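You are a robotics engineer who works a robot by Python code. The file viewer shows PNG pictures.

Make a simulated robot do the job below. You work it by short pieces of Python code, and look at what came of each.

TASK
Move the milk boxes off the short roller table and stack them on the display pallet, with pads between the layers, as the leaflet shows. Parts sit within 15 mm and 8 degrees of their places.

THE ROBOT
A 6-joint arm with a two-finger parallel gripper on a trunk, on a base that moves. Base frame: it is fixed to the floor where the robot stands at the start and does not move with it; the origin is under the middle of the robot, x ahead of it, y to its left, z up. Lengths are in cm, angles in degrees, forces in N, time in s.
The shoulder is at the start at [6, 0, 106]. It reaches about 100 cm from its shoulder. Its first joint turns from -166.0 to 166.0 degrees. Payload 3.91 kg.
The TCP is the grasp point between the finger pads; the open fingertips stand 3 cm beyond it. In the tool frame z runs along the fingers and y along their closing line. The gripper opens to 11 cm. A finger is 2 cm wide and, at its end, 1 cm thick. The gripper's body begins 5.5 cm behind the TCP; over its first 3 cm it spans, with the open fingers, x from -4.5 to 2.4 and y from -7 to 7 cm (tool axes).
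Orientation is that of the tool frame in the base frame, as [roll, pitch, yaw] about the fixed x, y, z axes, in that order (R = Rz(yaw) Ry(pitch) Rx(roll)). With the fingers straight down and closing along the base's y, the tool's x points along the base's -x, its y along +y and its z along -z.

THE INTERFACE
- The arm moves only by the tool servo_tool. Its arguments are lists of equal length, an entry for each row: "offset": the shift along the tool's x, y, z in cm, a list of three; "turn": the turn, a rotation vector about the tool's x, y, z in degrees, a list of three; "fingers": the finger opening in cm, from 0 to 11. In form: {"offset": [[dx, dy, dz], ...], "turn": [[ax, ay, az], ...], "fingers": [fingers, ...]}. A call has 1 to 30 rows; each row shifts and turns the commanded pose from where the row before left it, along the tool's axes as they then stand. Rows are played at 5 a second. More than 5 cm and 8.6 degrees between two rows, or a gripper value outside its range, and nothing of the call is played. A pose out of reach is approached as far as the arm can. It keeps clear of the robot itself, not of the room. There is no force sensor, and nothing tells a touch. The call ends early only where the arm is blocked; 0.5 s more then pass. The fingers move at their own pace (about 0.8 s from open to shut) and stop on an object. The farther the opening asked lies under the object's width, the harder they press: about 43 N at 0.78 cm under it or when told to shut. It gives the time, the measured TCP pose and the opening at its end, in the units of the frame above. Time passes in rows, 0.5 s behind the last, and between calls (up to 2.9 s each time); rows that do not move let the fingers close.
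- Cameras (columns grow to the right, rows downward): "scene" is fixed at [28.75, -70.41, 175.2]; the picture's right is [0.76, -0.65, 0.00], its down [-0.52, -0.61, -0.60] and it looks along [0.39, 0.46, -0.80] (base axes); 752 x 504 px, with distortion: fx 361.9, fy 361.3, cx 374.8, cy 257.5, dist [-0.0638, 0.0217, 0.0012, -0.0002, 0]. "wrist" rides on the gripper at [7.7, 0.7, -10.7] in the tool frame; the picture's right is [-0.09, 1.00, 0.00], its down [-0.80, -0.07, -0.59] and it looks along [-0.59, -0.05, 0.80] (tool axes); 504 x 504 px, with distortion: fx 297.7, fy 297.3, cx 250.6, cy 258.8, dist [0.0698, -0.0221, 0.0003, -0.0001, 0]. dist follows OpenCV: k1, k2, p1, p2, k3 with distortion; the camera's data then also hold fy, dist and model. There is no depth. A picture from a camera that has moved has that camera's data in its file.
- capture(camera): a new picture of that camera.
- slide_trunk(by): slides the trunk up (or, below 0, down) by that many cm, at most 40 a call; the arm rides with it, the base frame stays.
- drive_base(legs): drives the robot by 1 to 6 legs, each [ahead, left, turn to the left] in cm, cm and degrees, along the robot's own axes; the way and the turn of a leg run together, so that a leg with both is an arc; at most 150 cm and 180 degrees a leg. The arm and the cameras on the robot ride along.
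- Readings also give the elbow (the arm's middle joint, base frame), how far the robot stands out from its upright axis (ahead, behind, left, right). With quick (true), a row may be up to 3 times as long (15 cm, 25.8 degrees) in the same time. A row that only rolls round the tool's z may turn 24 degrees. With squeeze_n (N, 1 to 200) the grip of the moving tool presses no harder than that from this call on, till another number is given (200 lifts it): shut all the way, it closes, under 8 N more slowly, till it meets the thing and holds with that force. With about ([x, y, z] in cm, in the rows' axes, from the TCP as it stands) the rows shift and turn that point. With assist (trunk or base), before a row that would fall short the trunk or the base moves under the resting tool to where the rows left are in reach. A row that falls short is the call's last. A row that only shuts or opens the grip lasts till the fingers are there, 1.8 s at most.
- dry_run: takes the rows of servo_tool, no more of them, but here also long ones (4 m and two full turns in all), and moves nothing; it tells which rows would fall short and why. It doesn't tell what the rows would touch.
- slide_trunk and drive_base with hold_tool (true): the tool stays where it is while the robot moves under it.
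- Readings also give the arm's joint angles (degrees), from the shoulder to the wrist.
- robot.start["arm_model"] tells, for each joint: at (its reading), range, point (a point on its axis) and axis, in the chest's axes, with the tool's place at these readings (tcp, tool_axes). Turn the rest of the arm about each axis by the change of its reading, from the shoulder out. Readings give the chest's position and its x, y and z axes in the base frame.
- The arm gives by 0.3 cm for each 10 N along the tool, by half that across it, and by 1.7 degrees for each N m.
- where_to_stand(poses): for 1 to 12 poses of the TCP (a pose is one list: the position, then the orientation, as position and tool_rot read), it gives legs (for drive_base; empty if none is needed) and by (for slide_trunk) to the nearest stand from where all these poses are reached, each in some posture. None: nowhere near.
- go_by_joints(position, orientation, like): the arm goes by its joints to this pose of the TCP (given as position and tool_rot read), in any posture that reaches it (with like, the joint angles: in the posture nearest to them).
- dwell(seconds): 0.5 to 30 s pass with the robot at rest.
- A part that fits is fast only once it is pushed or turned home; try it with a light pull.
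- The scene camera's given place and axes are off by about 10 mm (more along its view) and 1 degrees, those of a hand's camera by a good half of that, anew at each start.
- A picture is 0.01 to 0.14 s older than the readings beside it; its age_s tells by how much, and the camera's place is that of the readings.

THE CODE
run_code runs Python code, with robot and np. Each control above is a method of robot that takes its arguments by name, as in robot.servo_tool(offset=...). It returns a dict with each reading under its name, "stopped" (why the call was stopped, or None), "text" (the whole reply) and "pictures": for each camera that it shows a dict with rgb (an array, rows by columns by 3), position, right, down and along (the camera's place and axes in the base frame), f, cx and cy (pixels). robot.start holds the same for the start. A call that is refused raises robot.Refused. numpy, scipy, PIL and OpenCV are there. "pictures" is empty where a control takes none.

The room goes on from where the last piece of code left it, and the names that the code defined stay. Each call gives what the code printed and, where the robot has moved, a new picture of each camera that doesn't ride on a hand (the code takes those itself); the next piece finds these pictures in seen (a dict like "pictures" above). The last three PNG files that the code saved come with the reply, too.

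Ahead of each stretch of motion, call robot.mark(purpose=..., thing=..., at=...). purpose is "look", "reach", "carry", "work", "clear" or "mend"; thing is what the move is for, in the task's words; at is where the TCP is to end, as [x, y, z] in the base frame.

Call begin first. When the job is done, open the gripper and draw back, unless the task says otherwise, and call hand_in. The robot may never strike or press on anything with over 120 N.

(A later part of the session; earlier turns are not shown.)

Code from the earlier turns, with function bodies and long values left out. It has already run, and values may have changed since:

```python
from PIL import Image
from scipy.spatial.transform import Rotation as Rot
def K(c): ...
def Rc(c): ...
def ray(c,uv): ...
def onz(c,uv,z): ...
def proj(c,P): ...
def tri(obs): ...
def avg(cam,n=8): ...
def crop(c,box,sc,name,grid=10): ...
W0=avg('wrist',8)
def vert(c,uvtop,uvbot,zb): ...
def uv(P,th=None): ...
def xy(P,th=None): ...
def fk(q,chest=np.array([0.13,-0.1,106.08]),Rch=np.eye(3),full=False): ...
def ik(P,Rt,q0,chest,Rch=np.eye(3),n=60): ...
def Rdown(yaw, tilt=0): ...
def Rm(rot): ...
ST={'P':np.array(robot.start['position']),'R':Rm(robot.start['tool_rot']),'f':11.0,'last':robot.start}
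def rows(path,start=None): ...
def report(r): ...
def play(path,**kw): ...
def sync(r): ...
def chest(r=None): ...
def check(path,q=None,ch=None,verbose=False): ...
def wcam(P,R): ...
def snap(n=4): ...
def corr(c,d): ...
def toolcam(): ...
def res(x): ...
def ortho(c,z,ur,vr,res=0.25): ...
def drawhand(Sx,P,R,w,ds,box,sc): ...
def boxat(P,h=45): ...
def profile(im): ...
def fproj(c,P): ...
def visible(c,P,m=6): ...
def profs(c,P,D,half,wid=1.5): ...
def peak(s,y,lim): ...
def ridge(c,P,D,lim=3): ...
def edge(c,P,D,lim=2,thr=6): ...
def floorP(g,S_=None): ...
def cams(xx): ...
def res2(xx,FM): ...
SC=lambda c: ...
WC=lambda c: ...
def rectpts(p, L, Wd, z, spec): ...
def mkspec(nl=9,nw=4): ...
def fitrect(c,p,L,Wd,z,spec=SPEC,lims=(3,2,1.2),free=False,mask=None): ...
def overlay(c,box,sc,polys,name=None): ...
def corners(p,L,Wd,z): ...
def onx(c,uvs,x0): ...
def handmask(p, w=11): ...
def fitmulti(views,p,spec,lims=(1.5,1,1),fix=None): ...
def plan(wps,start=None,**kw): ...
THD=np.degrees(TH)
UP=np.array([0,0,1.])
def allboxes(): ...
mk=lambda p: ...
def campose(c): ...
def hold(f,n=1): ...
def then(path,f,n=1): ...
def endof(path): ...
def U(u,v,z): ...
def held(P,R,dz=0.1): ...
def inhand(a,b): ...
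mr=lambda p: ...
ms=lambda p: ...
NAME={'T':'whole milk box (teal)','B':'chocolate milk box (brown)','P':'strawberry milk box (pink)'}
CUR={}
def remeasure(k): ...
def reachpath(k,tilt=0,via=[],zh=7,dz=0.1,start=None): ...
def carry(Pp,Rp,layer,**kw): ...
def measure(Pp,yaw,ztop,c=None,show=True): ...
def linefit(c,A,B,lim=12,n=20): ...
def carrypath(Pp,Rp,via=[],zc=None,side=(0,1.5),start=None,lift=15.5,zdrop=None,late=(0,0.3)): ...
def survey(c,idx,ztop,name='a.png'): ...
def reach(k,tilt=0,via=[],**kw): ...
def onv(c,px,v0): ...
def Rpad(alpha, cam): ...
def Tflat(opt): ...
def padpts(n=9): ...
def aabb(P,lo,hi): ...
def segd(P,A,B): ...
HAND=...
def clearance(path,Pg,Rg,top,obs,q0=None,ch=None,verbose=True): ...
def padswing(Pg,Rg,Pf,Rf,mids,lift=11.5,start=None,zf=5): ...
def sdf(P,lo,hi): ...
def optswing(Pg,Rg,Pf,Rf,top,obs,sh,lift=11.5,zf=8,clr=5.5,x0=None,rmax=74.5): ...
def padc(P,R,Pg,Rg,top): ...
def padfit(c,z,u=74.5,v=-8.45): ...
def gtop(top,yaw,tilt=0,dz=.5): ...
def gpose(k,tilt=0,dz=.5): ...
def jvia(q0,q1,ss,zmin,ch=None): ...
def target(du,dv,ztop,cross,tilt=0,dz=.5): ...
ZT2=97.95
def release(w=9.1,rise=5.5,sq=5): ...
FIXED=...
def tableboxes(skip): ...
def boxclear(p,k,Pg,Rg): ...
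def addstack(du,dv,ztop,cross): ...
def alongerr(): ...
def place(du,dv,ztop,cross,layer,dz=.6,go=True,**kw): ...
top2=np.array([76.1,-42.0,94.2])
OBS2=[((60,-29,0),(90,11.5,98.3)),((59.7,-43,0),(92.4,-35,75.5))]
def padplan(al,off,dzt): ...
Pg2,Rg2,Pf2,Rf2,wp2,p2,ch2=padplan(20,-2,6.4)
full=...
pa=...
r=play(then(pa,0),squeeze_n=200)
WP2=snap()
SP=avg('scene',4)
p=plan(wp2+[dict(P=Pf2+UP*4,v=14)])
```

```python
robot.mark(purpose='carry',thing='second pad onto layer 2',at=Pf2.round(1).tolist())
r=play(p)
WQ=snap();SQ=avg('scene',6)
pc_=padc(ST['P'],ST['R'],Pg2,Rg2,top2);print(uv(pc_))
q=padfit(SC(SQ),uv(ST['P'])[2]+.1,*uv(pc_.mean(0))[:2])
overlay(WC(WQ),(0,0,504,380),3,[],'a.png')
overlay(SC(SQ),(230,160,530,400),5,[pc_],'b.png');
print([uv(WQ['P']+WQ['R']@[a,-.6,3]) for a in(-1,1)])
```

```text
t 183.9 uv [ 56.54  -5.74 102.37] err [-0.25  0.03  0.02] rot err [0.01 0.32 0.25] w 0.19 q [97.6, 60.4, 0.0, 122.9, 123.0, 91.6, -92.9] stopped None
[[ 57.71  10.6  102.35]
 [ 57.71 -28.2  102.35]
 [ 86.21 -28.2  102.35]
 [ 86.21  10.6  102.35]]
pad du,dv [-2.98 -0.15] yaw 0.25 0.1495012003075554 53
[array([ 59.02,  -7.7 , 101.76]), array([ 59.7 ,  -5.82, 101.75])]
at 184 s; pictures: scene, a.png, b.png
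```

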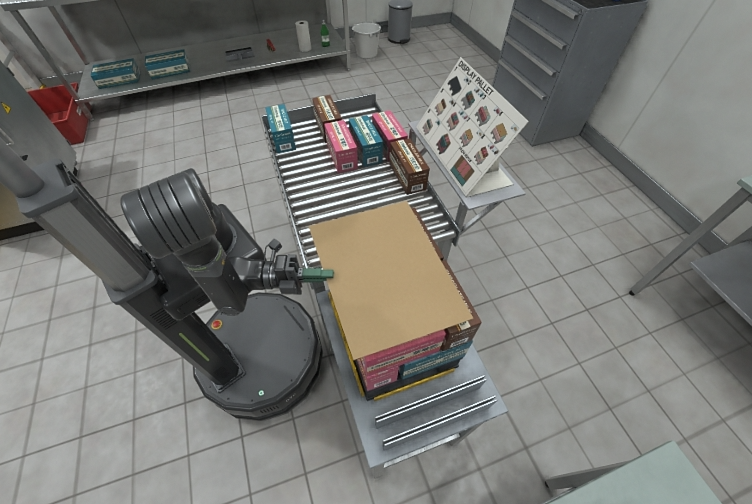

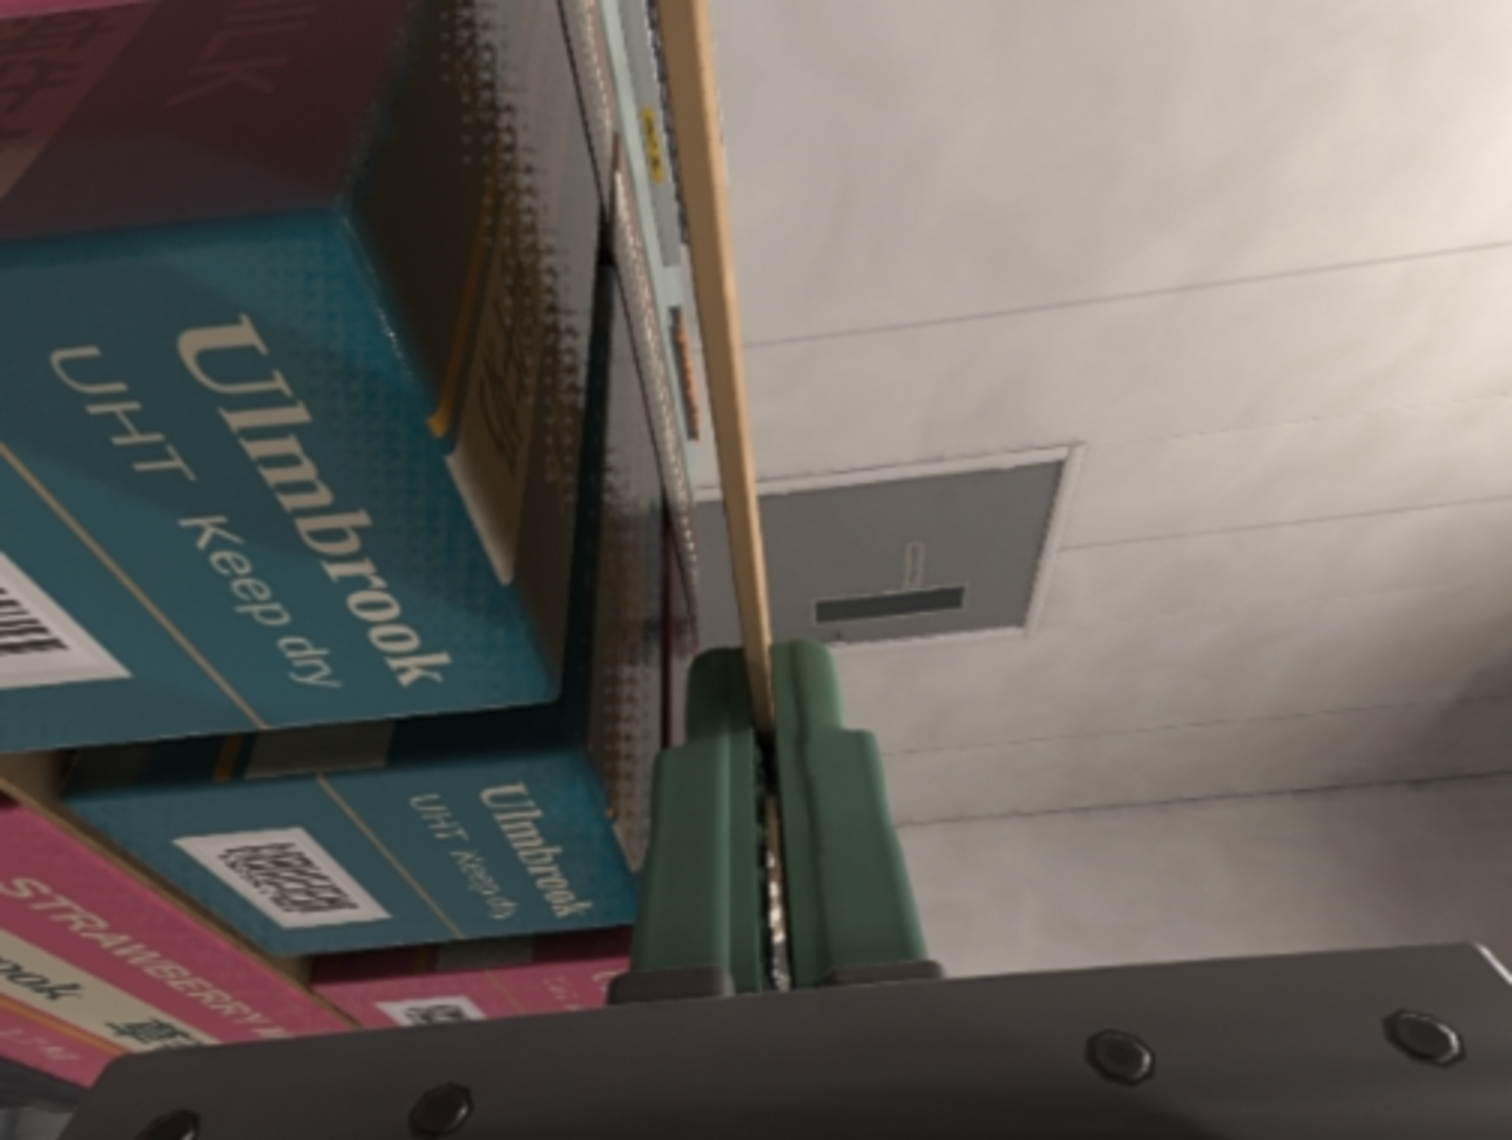

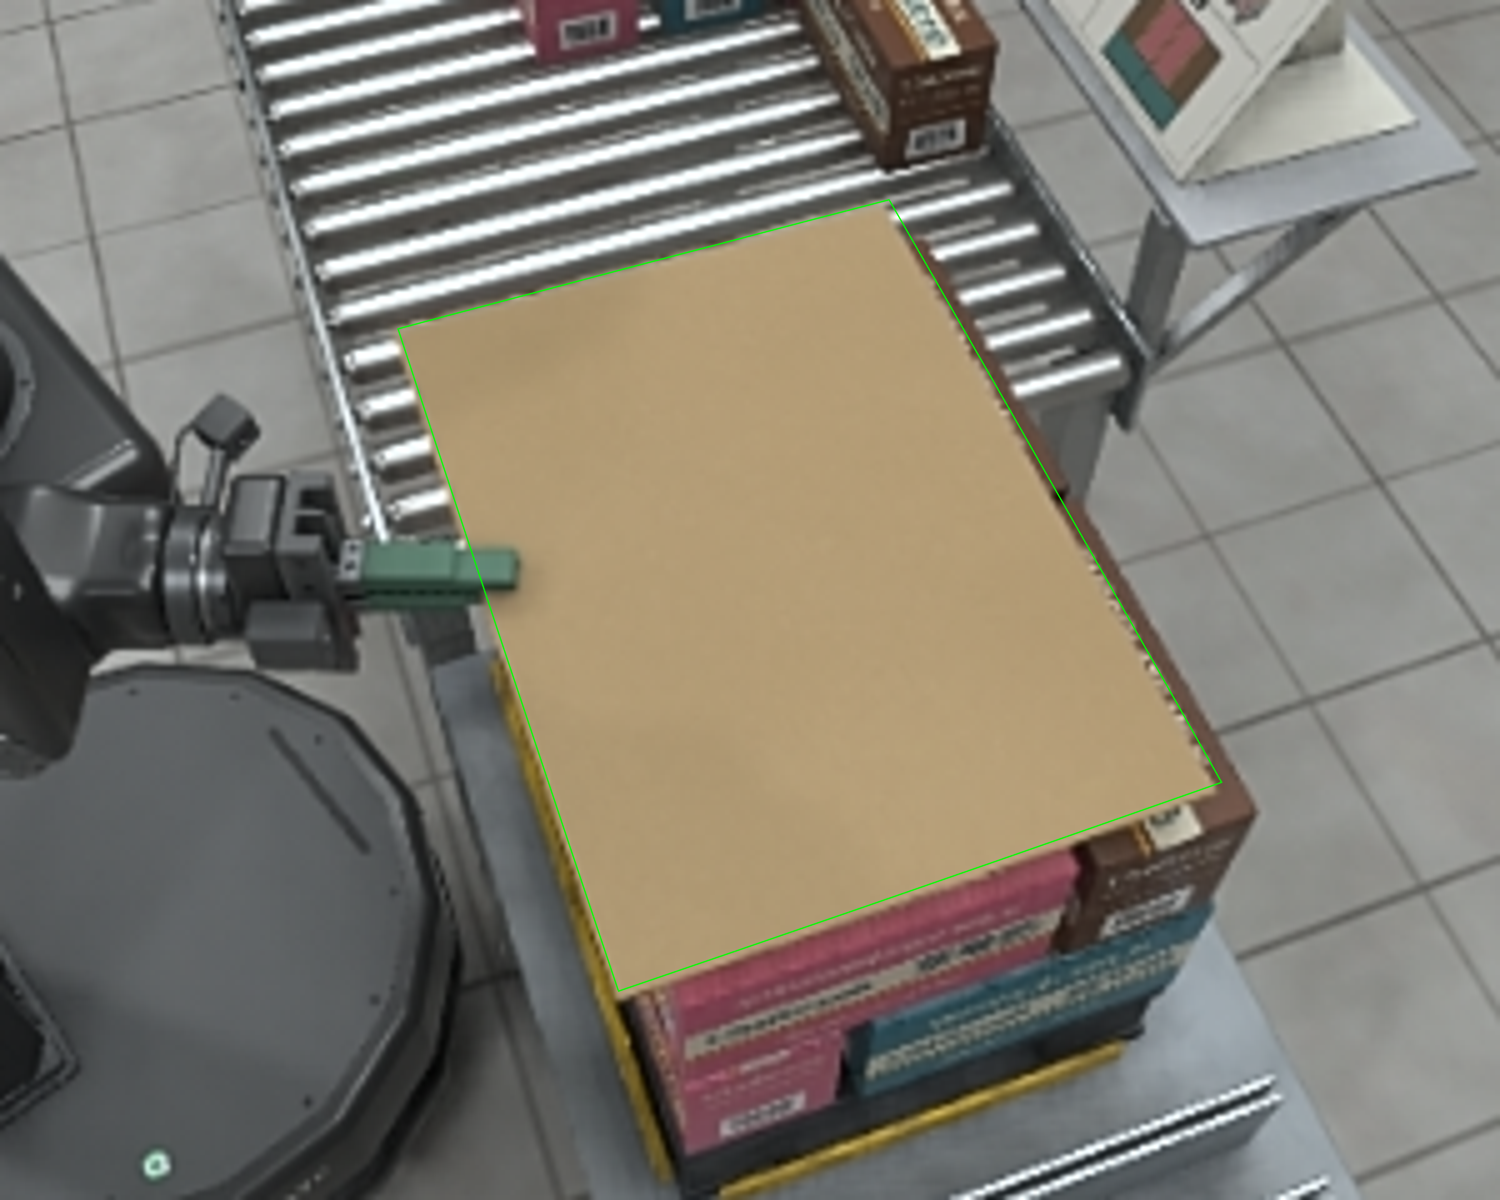

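```python
Pf2b=Pf2+U(.1,.2,0)
r=play(plan([dict(P=Pf2b+U(0,0,1.2),v=12),dict(P=Pf2b,v=5)]))
u0=uv(Pf2)[0]
Pb=U(u0-2.85,-8.6,98.35)
robot.mark(purpose='clear',thing='second pad',at=Pb.round(1).tolist())
p=hold(2.4);p+=plan([dict(P=Pb,v=10)],start=endof(p))
r=play(p)
WQ=snap();SQ=avg('scene',6)
q=padfit(SC(SQ),98.45,72,-8.7)
def uvcam(c): return dict(c,position=uv(c['position']),right=uv(c['right']),down=uv(c['down']),along=uv(c['along']))
overlay(WC(WQ),(0,0,504,380),3,[],'a.png')
overlay(SC(SQ),(230,160,530,400),5,[corners(q,38.8,28.5,98.45)],'b.png');
print([uv(WQ['P']+WQ['R']@[a,-1.6,3]) for a in(-1,1)])
```

```text
t 185.0 uv [56.97 -5.54 98.66] err [0.08 0.04 0.31] rot err [-0.26 -0.44  0.15] w 0.19 q [96.9, 69.2, 0.0, 120.2, 123.3, 95.9, -98.0] stopped None
t 186.8 uv [54.09 -8.54 98.6 ] err [0.15 0.06 0.25] rot err [ 0.06 -0.13  0.25] w 2.42 q [103.6, 67.1, 0.0, 117.0, 117.0, 92.1, -93.7] stopped None
pad du,dv [-2.67 -0.22] yaw 0.13 0.05425728518551172 57
[array([ 56.58, -10.49,  97.  ]), array([57.25, -8.61, 97.01])]
at 187 s; pictures: scene, a.png, b.png
```

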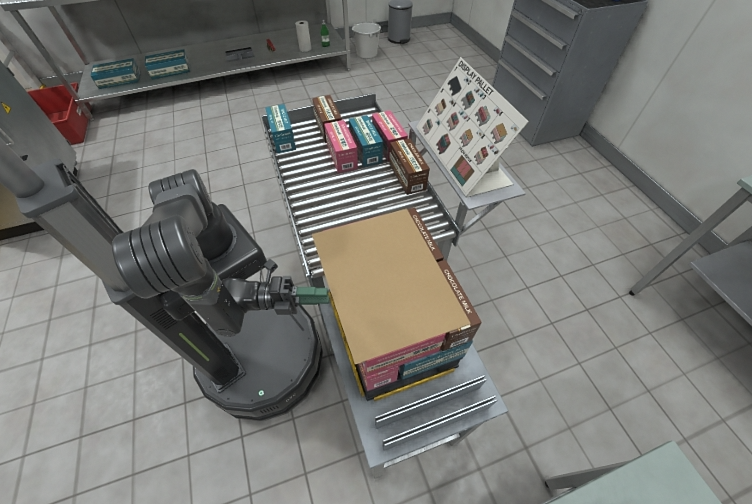

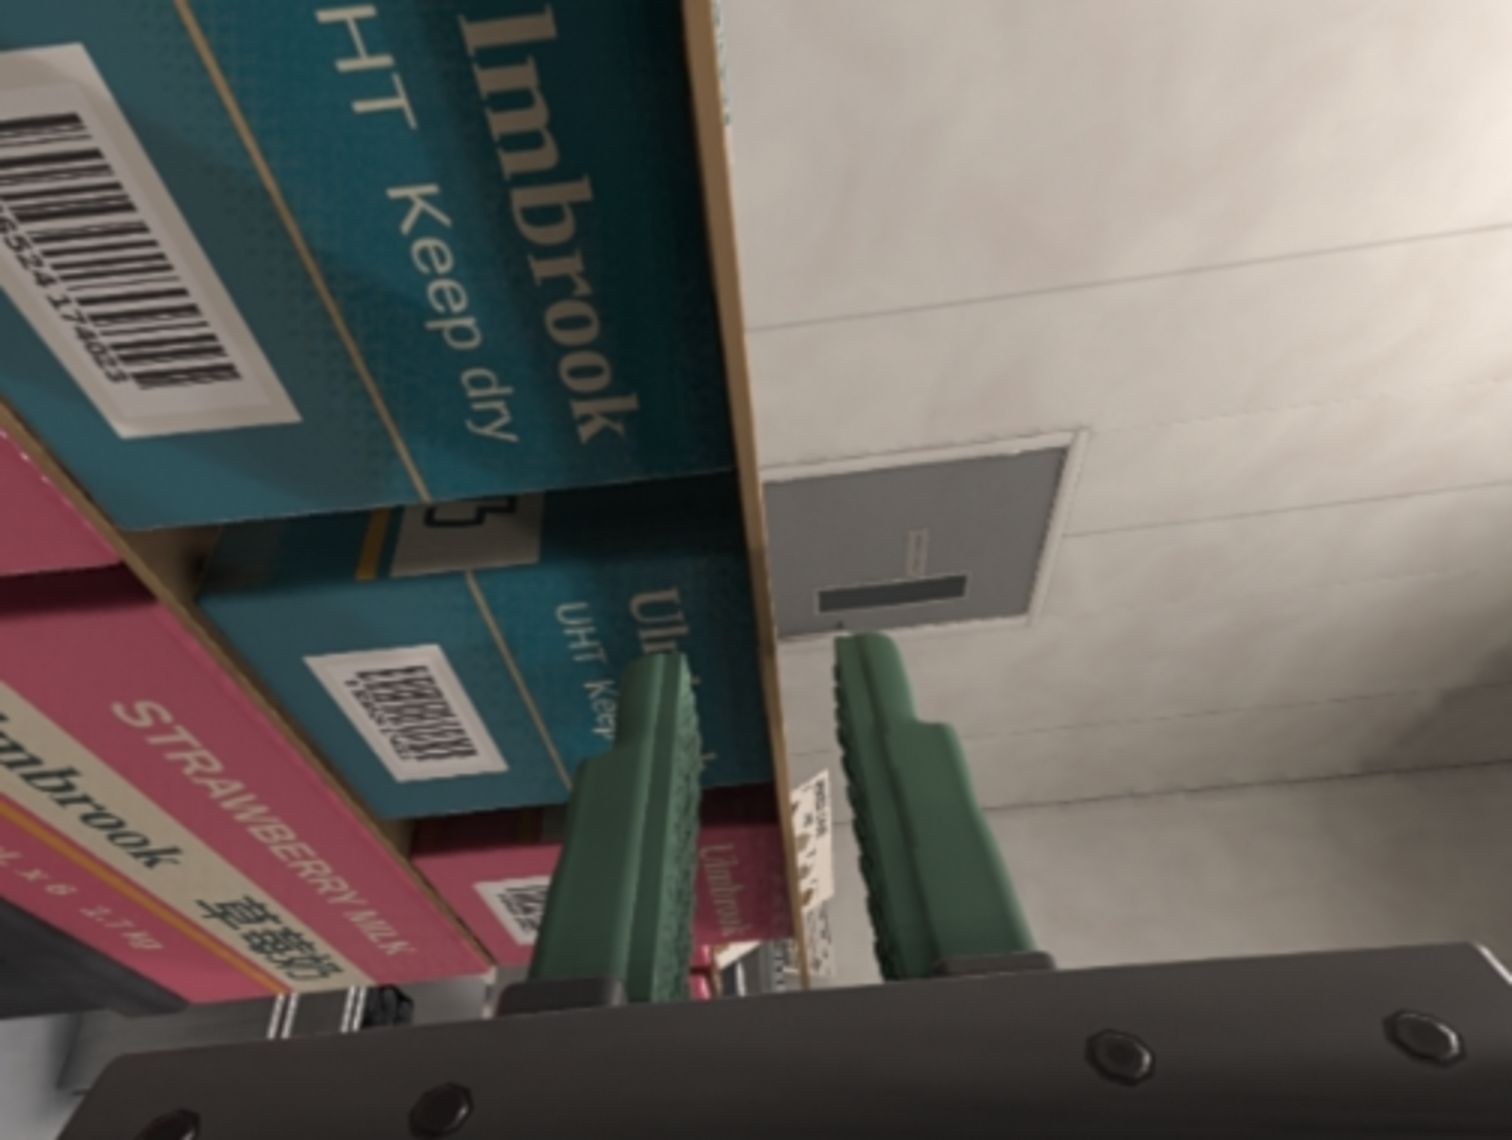

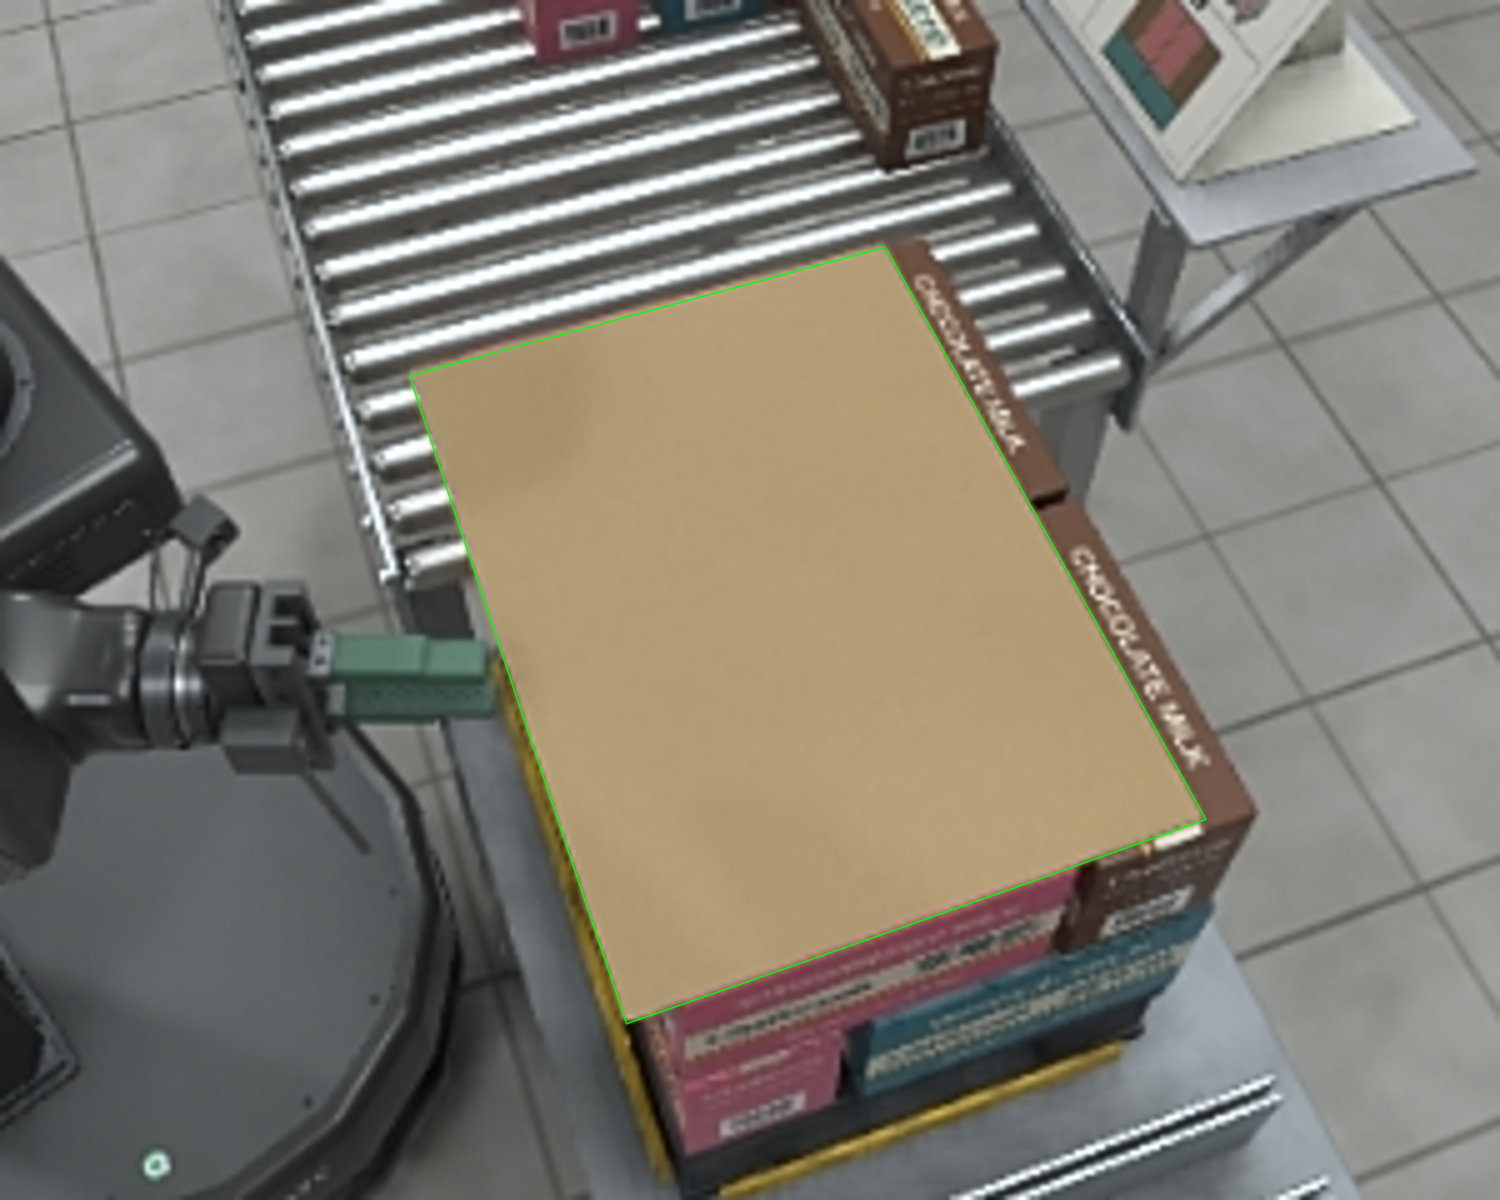

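```python
print(onx(uvcam(WC(WQ)),[(682/3-.5,0),(708/3-.5,0),(737/3-.5,480/3),(759/3-.5,480/3)],57.8))
Pe=U(57.15,-8.7,99.9)
robot.mark(purpose='work',thing='second pad, slide it flush',at=Pe.round(1).tolist())
r=play(plan([dict(P=U(53.95,-8.7,99.9),r=.3,v=8),dict(P=Pe,v=4)]))
WQ=snap();SQ=avg('scene',6)
q=padfit(SC(SQ),98.45,74.6,-8.7)
overlay(WC(WQ),(0,0,504,380),2,[],'a.png')
overlay(SC(SQ),(230,160,530,400),4,[corners(q,38.8,28.5,98.45)],'b.png');
for kk in [(2,5),(3,3),(3,4),(3,5),(4,1),(4,3)]: remeasure(kk)
```

```text
[[57.8  -0.52 98.35]
 [57.8  -0.55 98.59]
 [57.8  -5.88 98.3 ]
 [57.8  -5.92 98.62]]
t 188.3 uv [57.21 -8.75 99.9 ] err [ 0.06 -0.05  0.  ] rot err [-0.07 -0.19  0.15] w 2.42 q [97.9, 63.7, 0.0, 117.0, 122.8, 90.7, -90.7] stopped None
pad du,dv [-0.02 -0.28] yaw 0.17 0.06937024266152535 54
remeasure (2, 5) [0.02 0.07] 0.12 res 0.08 24
remeasure (3, 3) [ 0.02 -0.  ] 0.04 res 0.1 24
remeasure (3, 4) [0.   0.02] -0.12 res 0.05 22
remeasure (3, 5) [ 0.   -0.05] 0.05 res 0.08 26
remeasure (4, 1) [ 0.01 -0.02] 0.01 res 0.12 23
remeasure (4, 3) [ 0.02 -0.  ] 0.46 res 0.09 18
at 188 s; pictures: scene, a.png, b.png
```

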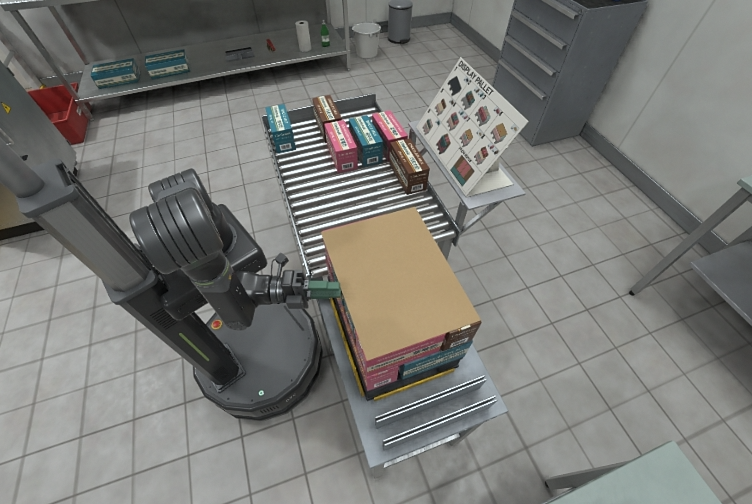

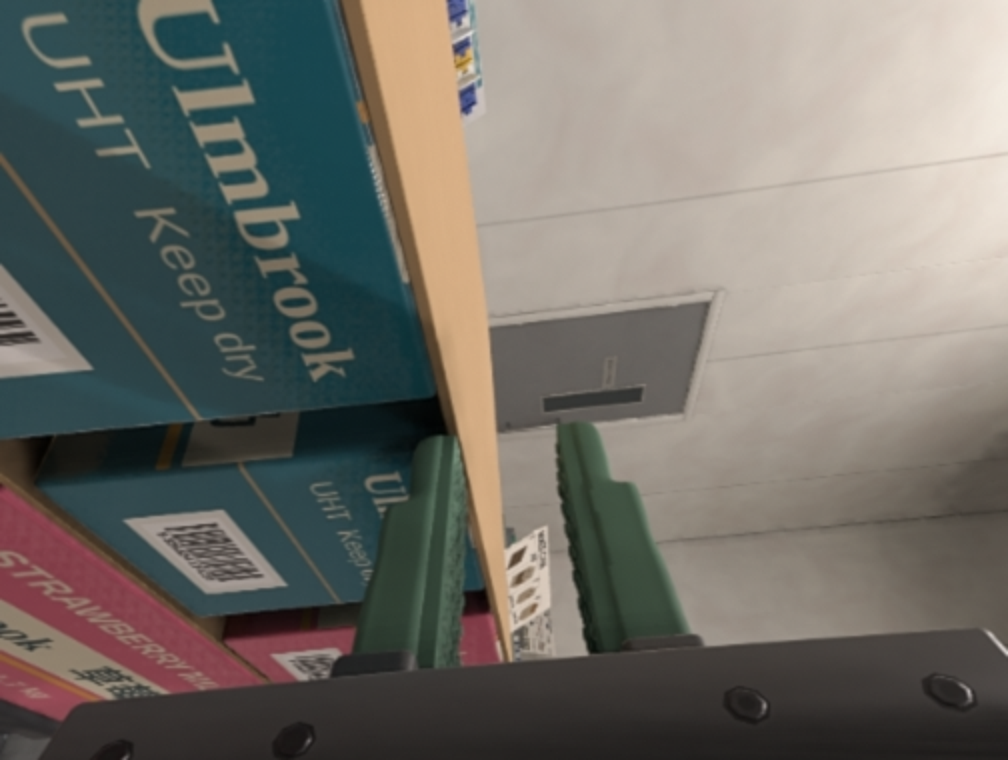

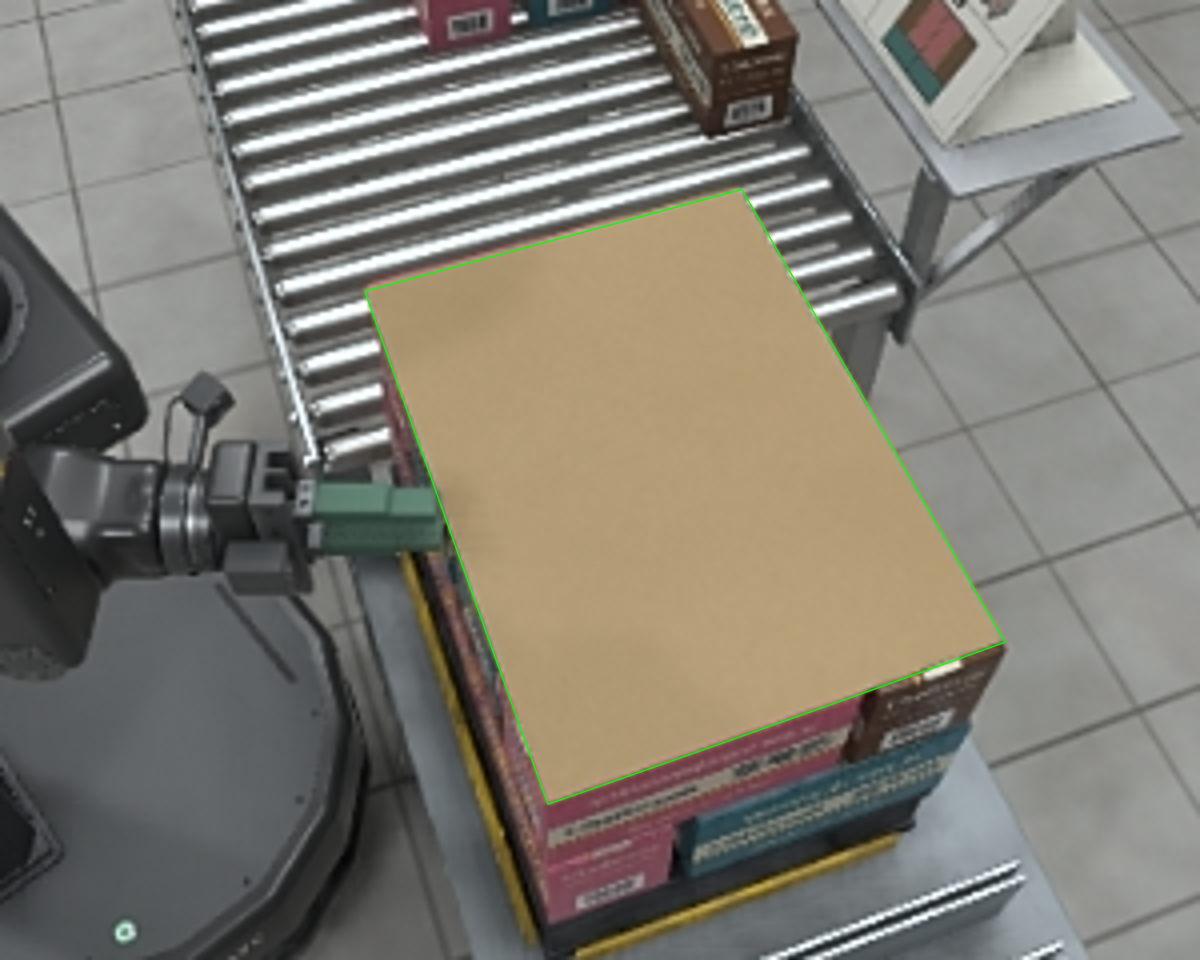

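```python
print('leg',uv(onz(WC(W0),[(281,121),(292,123),(490,180)],0)))
r0=ST['last'];print(uv([*r0['robot x, y, heading'][:2],0]),uv(chest()[0]))
DV=U(4.8,14.6,0);CHA=(chest()[0]+DV,chest()[1]);print(DV,uv(CHA[0]+[5.94,0,0]))
ZT3=ZT2+11.28
for kk,tl,du,dv,cross in [((4,3),22,5,-15.5,0),((3,3),12,5,-5.15,0),((3,5),22,5,5.2,0),((2,5),0,5,15.5,0),((3,4),0,-10.5,-10.1,1),((4,1),0,-10.5,10.1,1)]:
    Pg,Rg=gpose(kk,tl,.6);Pp,Rp=target(du,dv,ZT3,cross,tl,.6)
    print(kk,[ (round(float(q[3])),round(float(e),1)) for q,e in (ik(P,R,[0,50,0,60,0,60,-50],*CHA) for P,R in ((Pg,Rg),(Pg+UP*15,Rg),(Pp+UP*5.5,Rp),(Pp,Rp)))])
q0=np.array(r0['joint angles']);q1=ik(*(lambda a:(a[0]+UP*9,a[1]))(gpose((4,3),22,.6)),[-10,40,0,90,0,50,-60],*CHA)[0];print(q0,q1)
R1=fk(q0+(q1-q0)*.1,*chest())[1]
clr=plan([dict(P=ST['P']+U(-1.5,0,.3),r=1,v=10),dict(P=ST['P']+U(-1.6,1,5),v=18,r=3),dict(P=U(58,-2,110),R=R1)]);check(clr)
print([round(float(min(sdf(uv(P+HAND@R.T),(60,-29,0),(90,11.5,98.6)))),1) for P,R,f in clr+[(clr[-1][0]+DV*s,clr[-1][1],0) for s in (.25,.5,.75,1)]])
print(robot.dry_run(**rows(clr))['text'])
```

```text
leg [[55.07 14.27  0.  ]
 [54.72 18.03  0.  ]
 [55.63 96.35  0.  ]]
[22.79 19.93  0.  ] [ 23.16  20.06 112.17]
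[ 9.7  11.92  0.  ] [ 33.51  36.78 112.17]
(4, 3) [(53, 0.0), (52, 0.0), (24, 0.0), (29, 0.0)]
(3, 3) [(77, 0.0), (76, 0.0), (44, 0.0), (48, 0.0)]
(3, 5) [(29, 0.0), (28, 0.0), (67, 0.0), (71, 0.0)]
(2, 5) [(42, 0.0), (40, 0.0), (69, 0.0), (73, 0.0)]
(3, 4) [(53, 0.0), (51, 0.0), (50, 0.0), (55, 0.0)]
(4, 1) [(71, 0.0), (70, 0.0), (84, 0.0), (89, 0.0)]
[ 97.9  63.7   0.  117.  122.8  90.7 -90.7] [-26.84  61.46   0.    53.73  19.03  49.72 -52.19]
rows 7 max ik err 0.00 min [ 94.  41.   0. 118. 102.  84. -91.] max [100.  63.   0. 122. 121.  90. -71.] max step [2. 6. 0. 2. 7. 2. 5.]
[8.1, 8.7, 8.6, 8.6, 8.6, 8.8, 8.8, 7.8, 6.8, 6.0, 5.4]
every row is in reach
at 188 s; pictures: scene
```

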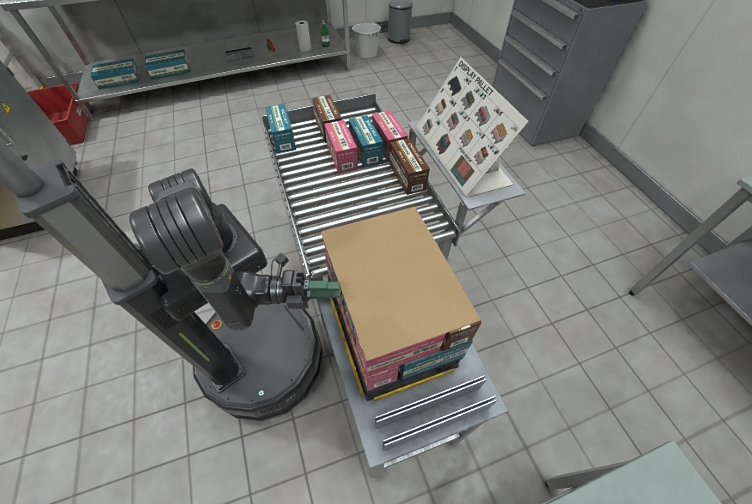

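```python
robot.mark(purpose='clear',thing='second pad',at=clr[-1][0].round(1).tolist())
play(clr);wa=snap(1)
robot.mark(purpose='reach',thing=NAME['B'],at=gpose((4,3),23,.6)[0].round(1).tolist())
old=dict(ST)
r=robot.drive_base(legs=[[9.7,11.9,0]]);print(r['text']);ST['last']=r
wb=snap(1)
Pc,Rcam=campose(wb);Pr,Rr=np.array(r['position']),Rm(r['tool_rot'])
print('moved (read)',Pr-wa['P'],'moved (cam)',Pc-campose(wa)[0],np.degrees(Rot.from_matrix(Rr@wa['R'].T).as_rotvec()),np.degrees(Rot.from_matrix(Rcam@campose(wa)[1].T).as_rotvec()))
dyaw=(np.degrees(Rot.from_matrix(Rr@wa['R'].T).as_rotvec())[2]+np.degrees(Rot.from_matrix(Rcam@campose(wa)[1].T).as_rotvec())[2])/2
dP=((Pr-wa['P'])+(Pc-campose(wa)[0]))/2;dP[2]=0
ST['P']=old['P']+dP;ST['R']=Rot.from_euler('z',dyaw,degrees=True).as_matrix()@old['R'];report(r)
k=(4,3);Pg,Rg=gpose(k,23,.6)
q0=np.array(r['joint angles']);q1=ik(Pg+UP*9,Rg,q1,*chest())[0]
via=jvia(q0,q1,[.18,.38,.58,.8],[109,106,103,100])
p,_=reachpath(k,23,via,dz=.6);check(p)
A_=[((60,-29,0),(90,11.5,98.6))]+tableboxes(None)+FIXED
print([round(float(min(sdf(uv(P+np.vstack([HAND,[[0,6,3],[0,-6,3]]])@R.T),*o).min() for o in A_)),1) for P,R,f in p])
print(robot.dry_run(**rows(p[1::2]))['text'])
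```

```text
t 190.0 uv [ 58.07  -2.03 109.91] err [ 0.07 -0.03 -0.09] rot err [ 0.16 -0.11  0.02] w 2.42 q [94.6, 40.9, 0.0, 118.2, 102.2, 84.4, -71.6] stopped None
time_s: 191.7
position: [63.04, -11.04, 109.93]
tool_rot: [90.9, 1.9, 71.9]
width: 2.42
joint angles: [94.7, 41.0, 0.0, 118.2, 102.2, 84.4, -71.7]
elbow: [42.26, -2.48, 147.85]
trunk travel left (down, up): [-53.7, 0.3]
robot x, y, heading: [38.31, 22.09, 0.0]
stands out: [28.0, 28.0, 28.0, 38.0]
chest position: [38.36, 21.84, 112.24]
chest axes: [[1.0, -0.0016, 0.0004], [0.0016, 1.0, 0.0013], [-0.0004, -0.0013, 1.0]]
moved (read) [ 9.53 11.62  0.02] moved (cam) [ 9.51 11.45 -0.01] [ 0.06 -0.13  0.  ] [-0.08 -0.13  0.03]
t 191.7 uv [ 62.82  12.23 109.93] err [ 0.06  0.05 -0.07] rot err [ 0.27 -0.2   0.  ] w 2.42 q [94.7, 41.0, 0.0, 118.2, 102.2, 84.4, -71.7] stopped None
0.18 [ 70.77  20.76 109.  ] [ 0.81  0.55 -0.2 ]
0.38 [ 77.61  31.53 106.  ] [ 0.37  0.81 -0.44]
0.58 [ 83.53  44.67 103.  ] [ 0.    0.73 -0.68]
0.8 [ 86.93  64.82 100.  ] [-0.11  0.49 -0.86]
rows 29 max ik err 0.00 min [-27.  38.   0.  53.  21.  42. -71.] max [ 93.  70.   0. 118. 101.  84. -53.] max step [6. 3. 0. 3. 5. 3. 3.]
[5.1, 4.8, 4.9, 5.0, 5.1, 5.5, 6.4, 7.0, 8.2, 9.9, 11.4, 13.1, 15.2, 17.1, 15.6, 12.3, 9.7, 8.8, 8.4, 8.1, 7.8, 7.5, 7.6, 6.6, 4.1, 1.8, 1.5, 1.5, 1.5]
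every row is in reach
at 192 s; pictures: scene
```

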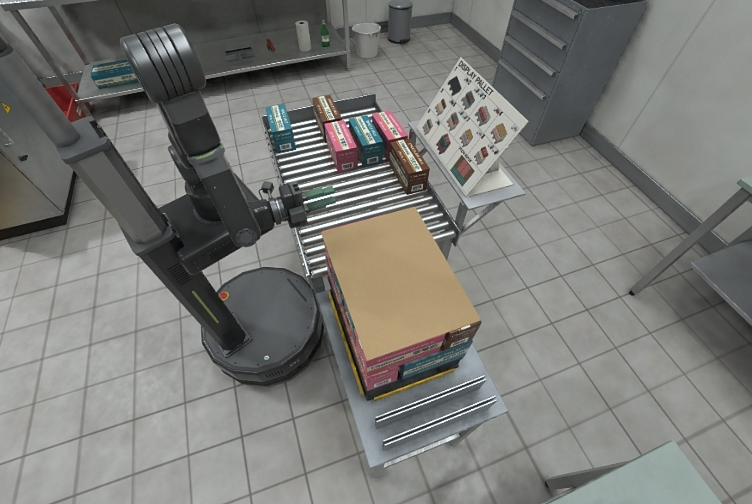

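```python
STACK=[((60.2,-28.9,0),(89.8,11.3,98.55))]
PAD2=[]
reach(k,23,via,dz=.6)
kw=dict(via=[dict(P=U(79,36,114.5),R=Rdown(THD+52,23),r=14)],zc=114.3,side=(0,1.5),late=(0,0))
place(4.85,-15.5,ZT3,False,3,go=False,**kw)
Pp,Rp=target(4.85,-15.5,ZT3,False,23,.6);p=carrypath(Pp,Rp,**kw);print(len(p),robot.dry_run(**rows(p[1::2]+[p[-1]]))['text'])
Image.fromarray(CUR['W']['rgb']).save('a.png')
```

```text
rows 29 max ik err 0.00 min [-27.  38.   0.  53.  21.  42. -71.] max [ 93.  70.   0. 118. 101.  84. -53.] max step [6. 3. 0. 3. 5. 3. 3.]
t 198.4 uv [81.94 88.41 87.52] err [0.15 0.08 0.07] rot err [-0.   -0.18 -0.07] w 8.57 q [-26.6, 69.2, 0.0, 53.2, 22.8, 42.2, -56.8] stopped None
along 0.08
stack [67.9, 67.9, 67.9, 67.9, 66.3, 61.5, 56.7, 51.9, 47.2, 42.4, 37.8, 33.1, 28.5, 24.0, 19.5, 15.1, 10.9, 7.1, 4.5, 4.3, 4.3, 4.3, 4.3, 4.3, 4.3, 4.2, 4.2, 4.2, 3.6, 1.8, 0.6, -0.3]
table [-0.9, 0.2, 0.2, 2.0, 4.5, 5.9, 6.9, 7.9, 8.9, 9.9, 11.0, 12.0, 13.0, 14.0, 16.0, 18.1, 18.3, 19.3, 21.4, 22.2, 22.3, 23.7, 24.9, 25.8, 27.7, 30.5, 33.9, 37.7, 39.8, 38.9, 38.2, 37.8]
rows 32 max ik err 0.01 min [-27.  22.   0.  27.  19.  43. -70.] max [ 74.  68.   0.  93.  23.  79. -51.] max step [6. 5. 0. 9. 1. 3. 4.]
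32 every row is in reach
at 198 s; pictures: scene, a.png
```

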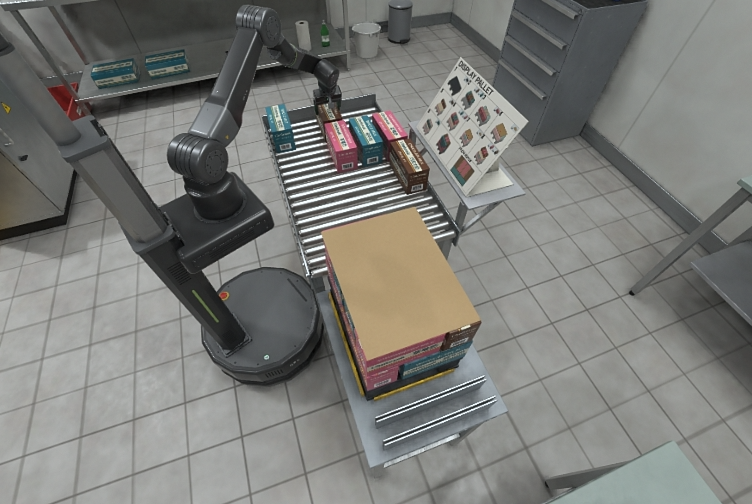

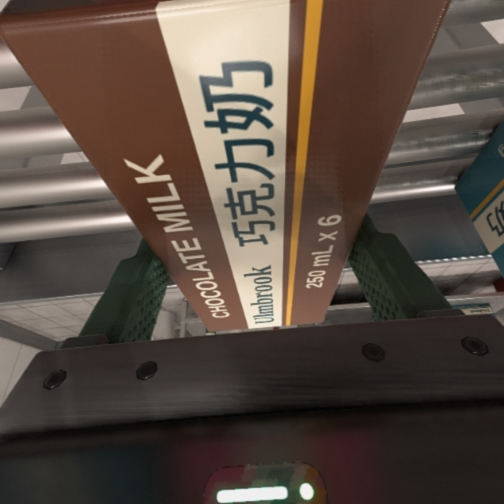

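```python
kw['lift']=14.8
place(4.95,-15.5,ZT3,False,3,**kw)
a=CUR['W2']['rgb']
release(9.1,5.5)
k=(3,3)
via=[dict(P=U(78,14,113),R=Rdown(THD+40,16),r=14)]
reach(k,14,via,dz=.6)
c=SC(avg('scene',4));survey(c,[12],109.4)
kw=dict(via=[dict(P=U(79,32,114.5),R=Rdown(THD+40,14),r=14)],zc=114.5,side=(0,2.2),late=(0,.4))
place(4.95,-5.15,ZT3,False,3,go=False,**kw)
```

```text
along 0.08
stack [67.9, 67.9, 67.9, 67.9, 65.6, 60.8, 56.1, 51.3, 46.6, 41.9, 37.3, 32.7, 28.1, 23.6, 19.2, 14.8, 10.6, 6.9, 4.4, 4.3, 4.3, 4.3, 4.3, 4.3, 4.3, 4.2, 4.2, 4.2, 3.6, 1.8, 0.6, -0.3]
table [-0.9, 0.2, 0.2, 1.9, 4.2, 5.4, 6.5, 7.5, 8.6, 9.7, 10.8, 11.8, 12.9, 14.0, 16.1, 18.1, 18.3, 19.4, 21.5, 22.1, 22.3, 23.7, 24.9, 25.8, 27.8, 30.6, 34.0, 37.8, 39.8, 38.9, 38.2, 37.8]
rows 32 max ik err 0.01 min [-27.  22.   0.  27.  19.  43. -70.] max [ 74.  68.   0.  93.  23.  79. -51.] max step [6. 5. 0. 9. 1. 3. 4.]
t 205.0 uv [ 79.02 -24.04 111.66] err [-0.03  0.11 -0.23] rot err [ 0.18 -0.    0.03] w 8.61 q [74.1, 59.6, 0.0, 31.0, 19.0, 75.8, -55.8] stopped None
t 205.7 uv [ 79.02 -24.08 110.19] err [-0.03  0.07  0.36] rot err [-0.09 -0.1   0.01] w 8.61 q [74.1, 60.3, 0.0, 31.9, 19.1, 74.2, -56.5] stopped None
slip px [0.23 0.14]
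t 208.2 uv [ 78.93 -24.01 115.26] err [-0.12  0.14 -0.07] rot err [-0.09 -0.1   0.01] w 9.1 q [74.1, 58.6, 0.0, 27.4, 18.6, 80.1, -54.4] stopped None
rows 26 max ik err 0.00 min [-14.  28.   0.  29.  16.  37. -72.] max [ 73.  60.   0.  94.  19.  80. -55.] max step [6. 5. 0. 9. 1. 3. 4.]
t 214.3 uv [81.71 67.41 87.47] err [-0.02  0.2   0.02] rot err [0.   0.1  0.03] w 8.58 q [-14.0, 59.4, 0.0, 77.0, 19.1, 36.7, -68.4] stopped None
box at du,dv [  4.9 -15.3] yaw 0.1 res 0.06 26
along 0.21
stack [46.5, 46.5, 46.5, 46.5, 45.3, 40.8, 36.1, 31.6, 27.2, 22.9, 18.7, 14.7, 10.8, 7.2, 4.7, 4.4, 4.4, 4.4, 4.4, 4.4, 4.4, 4.3, 2.4, 1.7, 0.6, -0.3]
table [-1.0, 1.7, 1.7, 1.8, 4.6, 6.3, 7.7, 9.1, 10.7, 13.2, 16.0, 16.9, 17.7, 19.6, 21.4, 22.0, 22.5, 24.1, 25.1, 26.2, 28.3, 30.9, 31.8, 30.7, 30.1, 29.6]
rows 26 max ik err 0.01 min [-14.  23.   0.  48.  10.  38. -68.] max [ 66.  58.   0.  92.  19.  73. -46.] max step [6. 4. 0. 7. 1. 4. 3.]
at 214 s; pictures: scene, a.png
```

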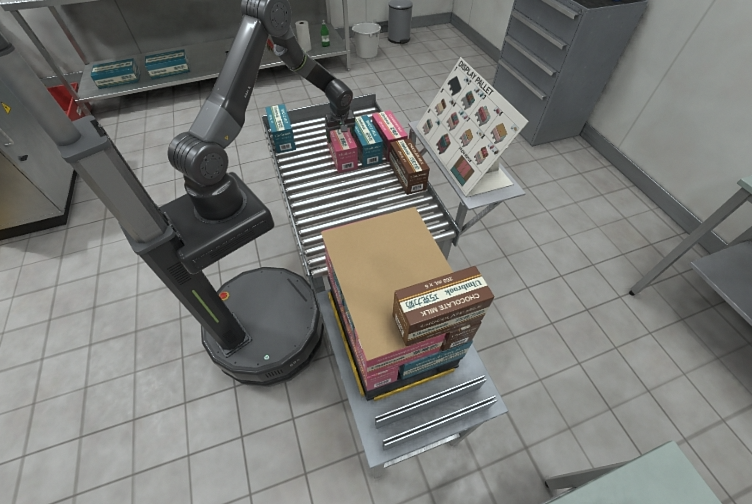

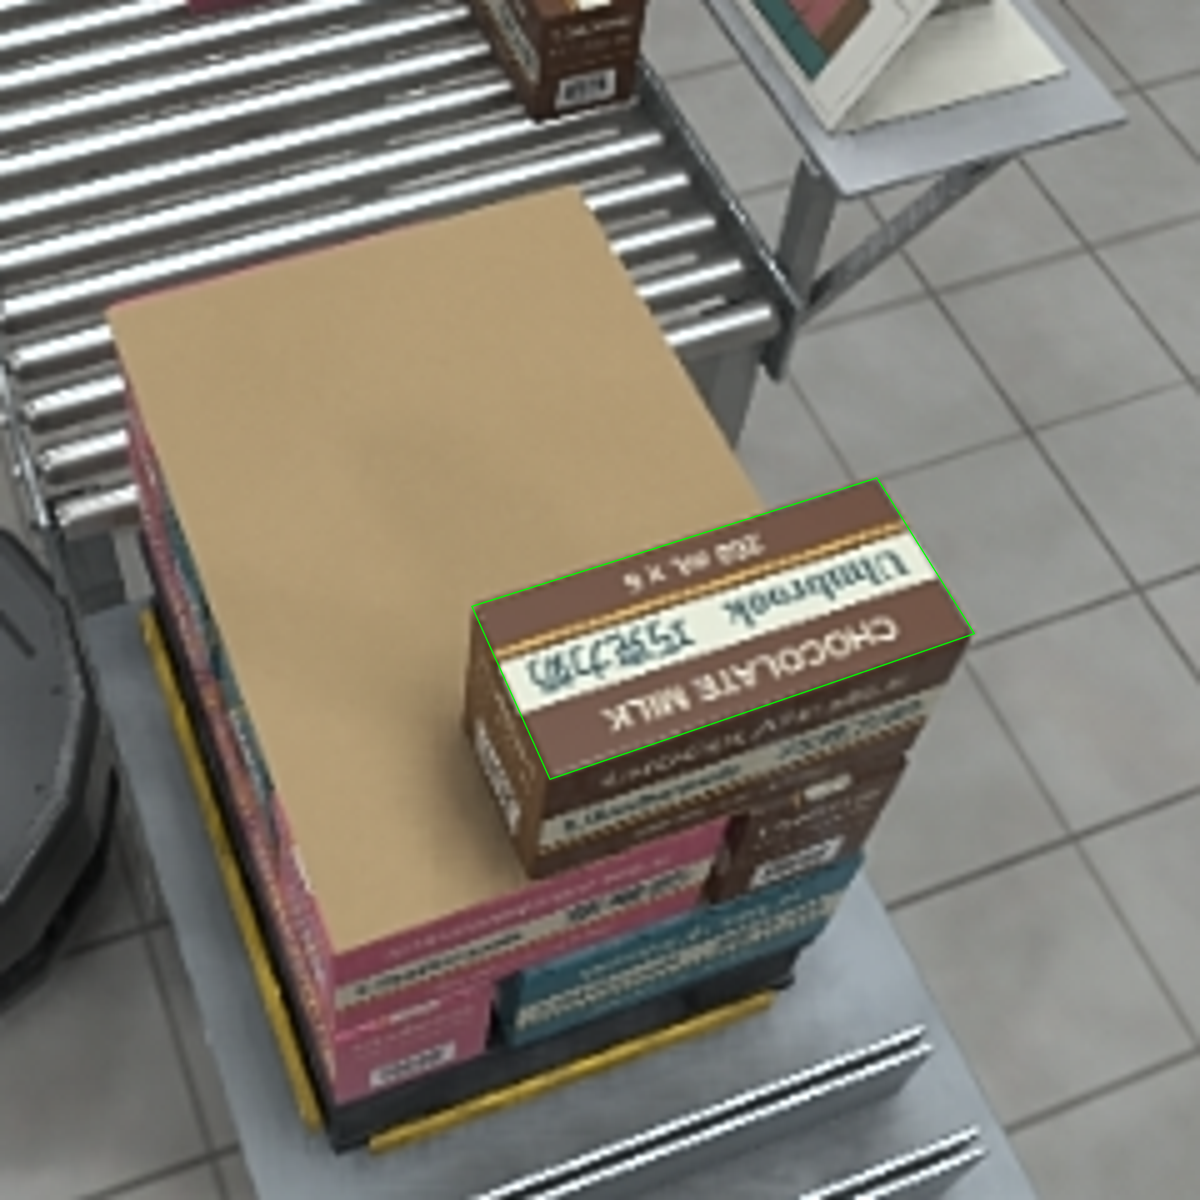

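```python
ZT3+=.08
place(4.95,-5.15,ZT3,False,3,**kw)
release(9.1,5.5)
k=(3,5)
via=[dict(P=U(85,18,113),R=Rdown(THD+40,18),r=14)]
p,_=reachpath(k,22,via,dz=.6);check(p)
print([round(float(min(sdf(uv(P+np.vstack([HAND,[[0,6,3],[0,-6,3]]])@R.T),*o).min() for o in FIXED+STACK)),1) for P,R,f in p])
print(robot.dry_run(**rows(p[1::2]+[p[-1]]))['text'])
```

```text
along 0.21
stack [46.5, 46.5, 46.5, 46.5, 45.3, 40.8, 36.1, 31.6, 27.2, 22.9, 18.7, 14.7, 10.8, 7.2, 4.7, 4.4, 4.4, 4.4, 4.4, 4.4, 4.4, 4.3, 2.4, 1.8, 0.7, -0.2]
table [-1.0, 1.7, 1.7, 1.8, 4.6, 6.3, 7.7, 9.1, 10.7, 13.2, 16.0, 16.9, 17.7, 19.6, 21.4, 22.0, 22.5, 24.1, 25.1, 26.2, 28.3, 30.9, 31.8, 30.7, 30.2, 29.6]
rows 26 max ik err 0.01 min [-14.  23.   0.  48.  10.  38. -68.] max [ 66.  58.   0.  92.  19.  73. -46.] max step [6. 4. 0. 7. 1. 4. 3.]
t 219.9 uv [ 79.42 -13.65 110.2 ] err [-0.02  0.15  0.29] rot err [-0.    0.   -0.15] w 8.59 q [66.0, 50.6, 0.0, 50.7, 10.6, 68.9, -48.0] stopped None
slip px [0.19 0.13]
t 222.7 uv [ 79.24 -13.78 115.43] err [-0.21  0.02  0.02] rot err [-0.1  -0.3  -0.17] w 9.12 q [66.2, 48.2, 0.0, 46.8, 10.4, 75.0, -46.9] stopped None
rows 25 max ik err 0.01 min [ -2.  35.   0.  29.  10.  57. -76.] max [ 65.  80.   0.  76.  22.  75. -48.] max step [5. 5. 0. 8. 1. 3. 3.]
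[3.0, 2.7, 2.4, 3.4, 7.7, 12.3, 11.7, 11.1, 11.8, 14.3, 16.4, 16.4, 14.4, 12.5, 10.7, 9.1, 7.5, 6.0, 4.4, 2.7, 2.6, 2.0, 2.0, 2.0, 2.0]
every row is in reach
at 223 s; pictures: scene
```

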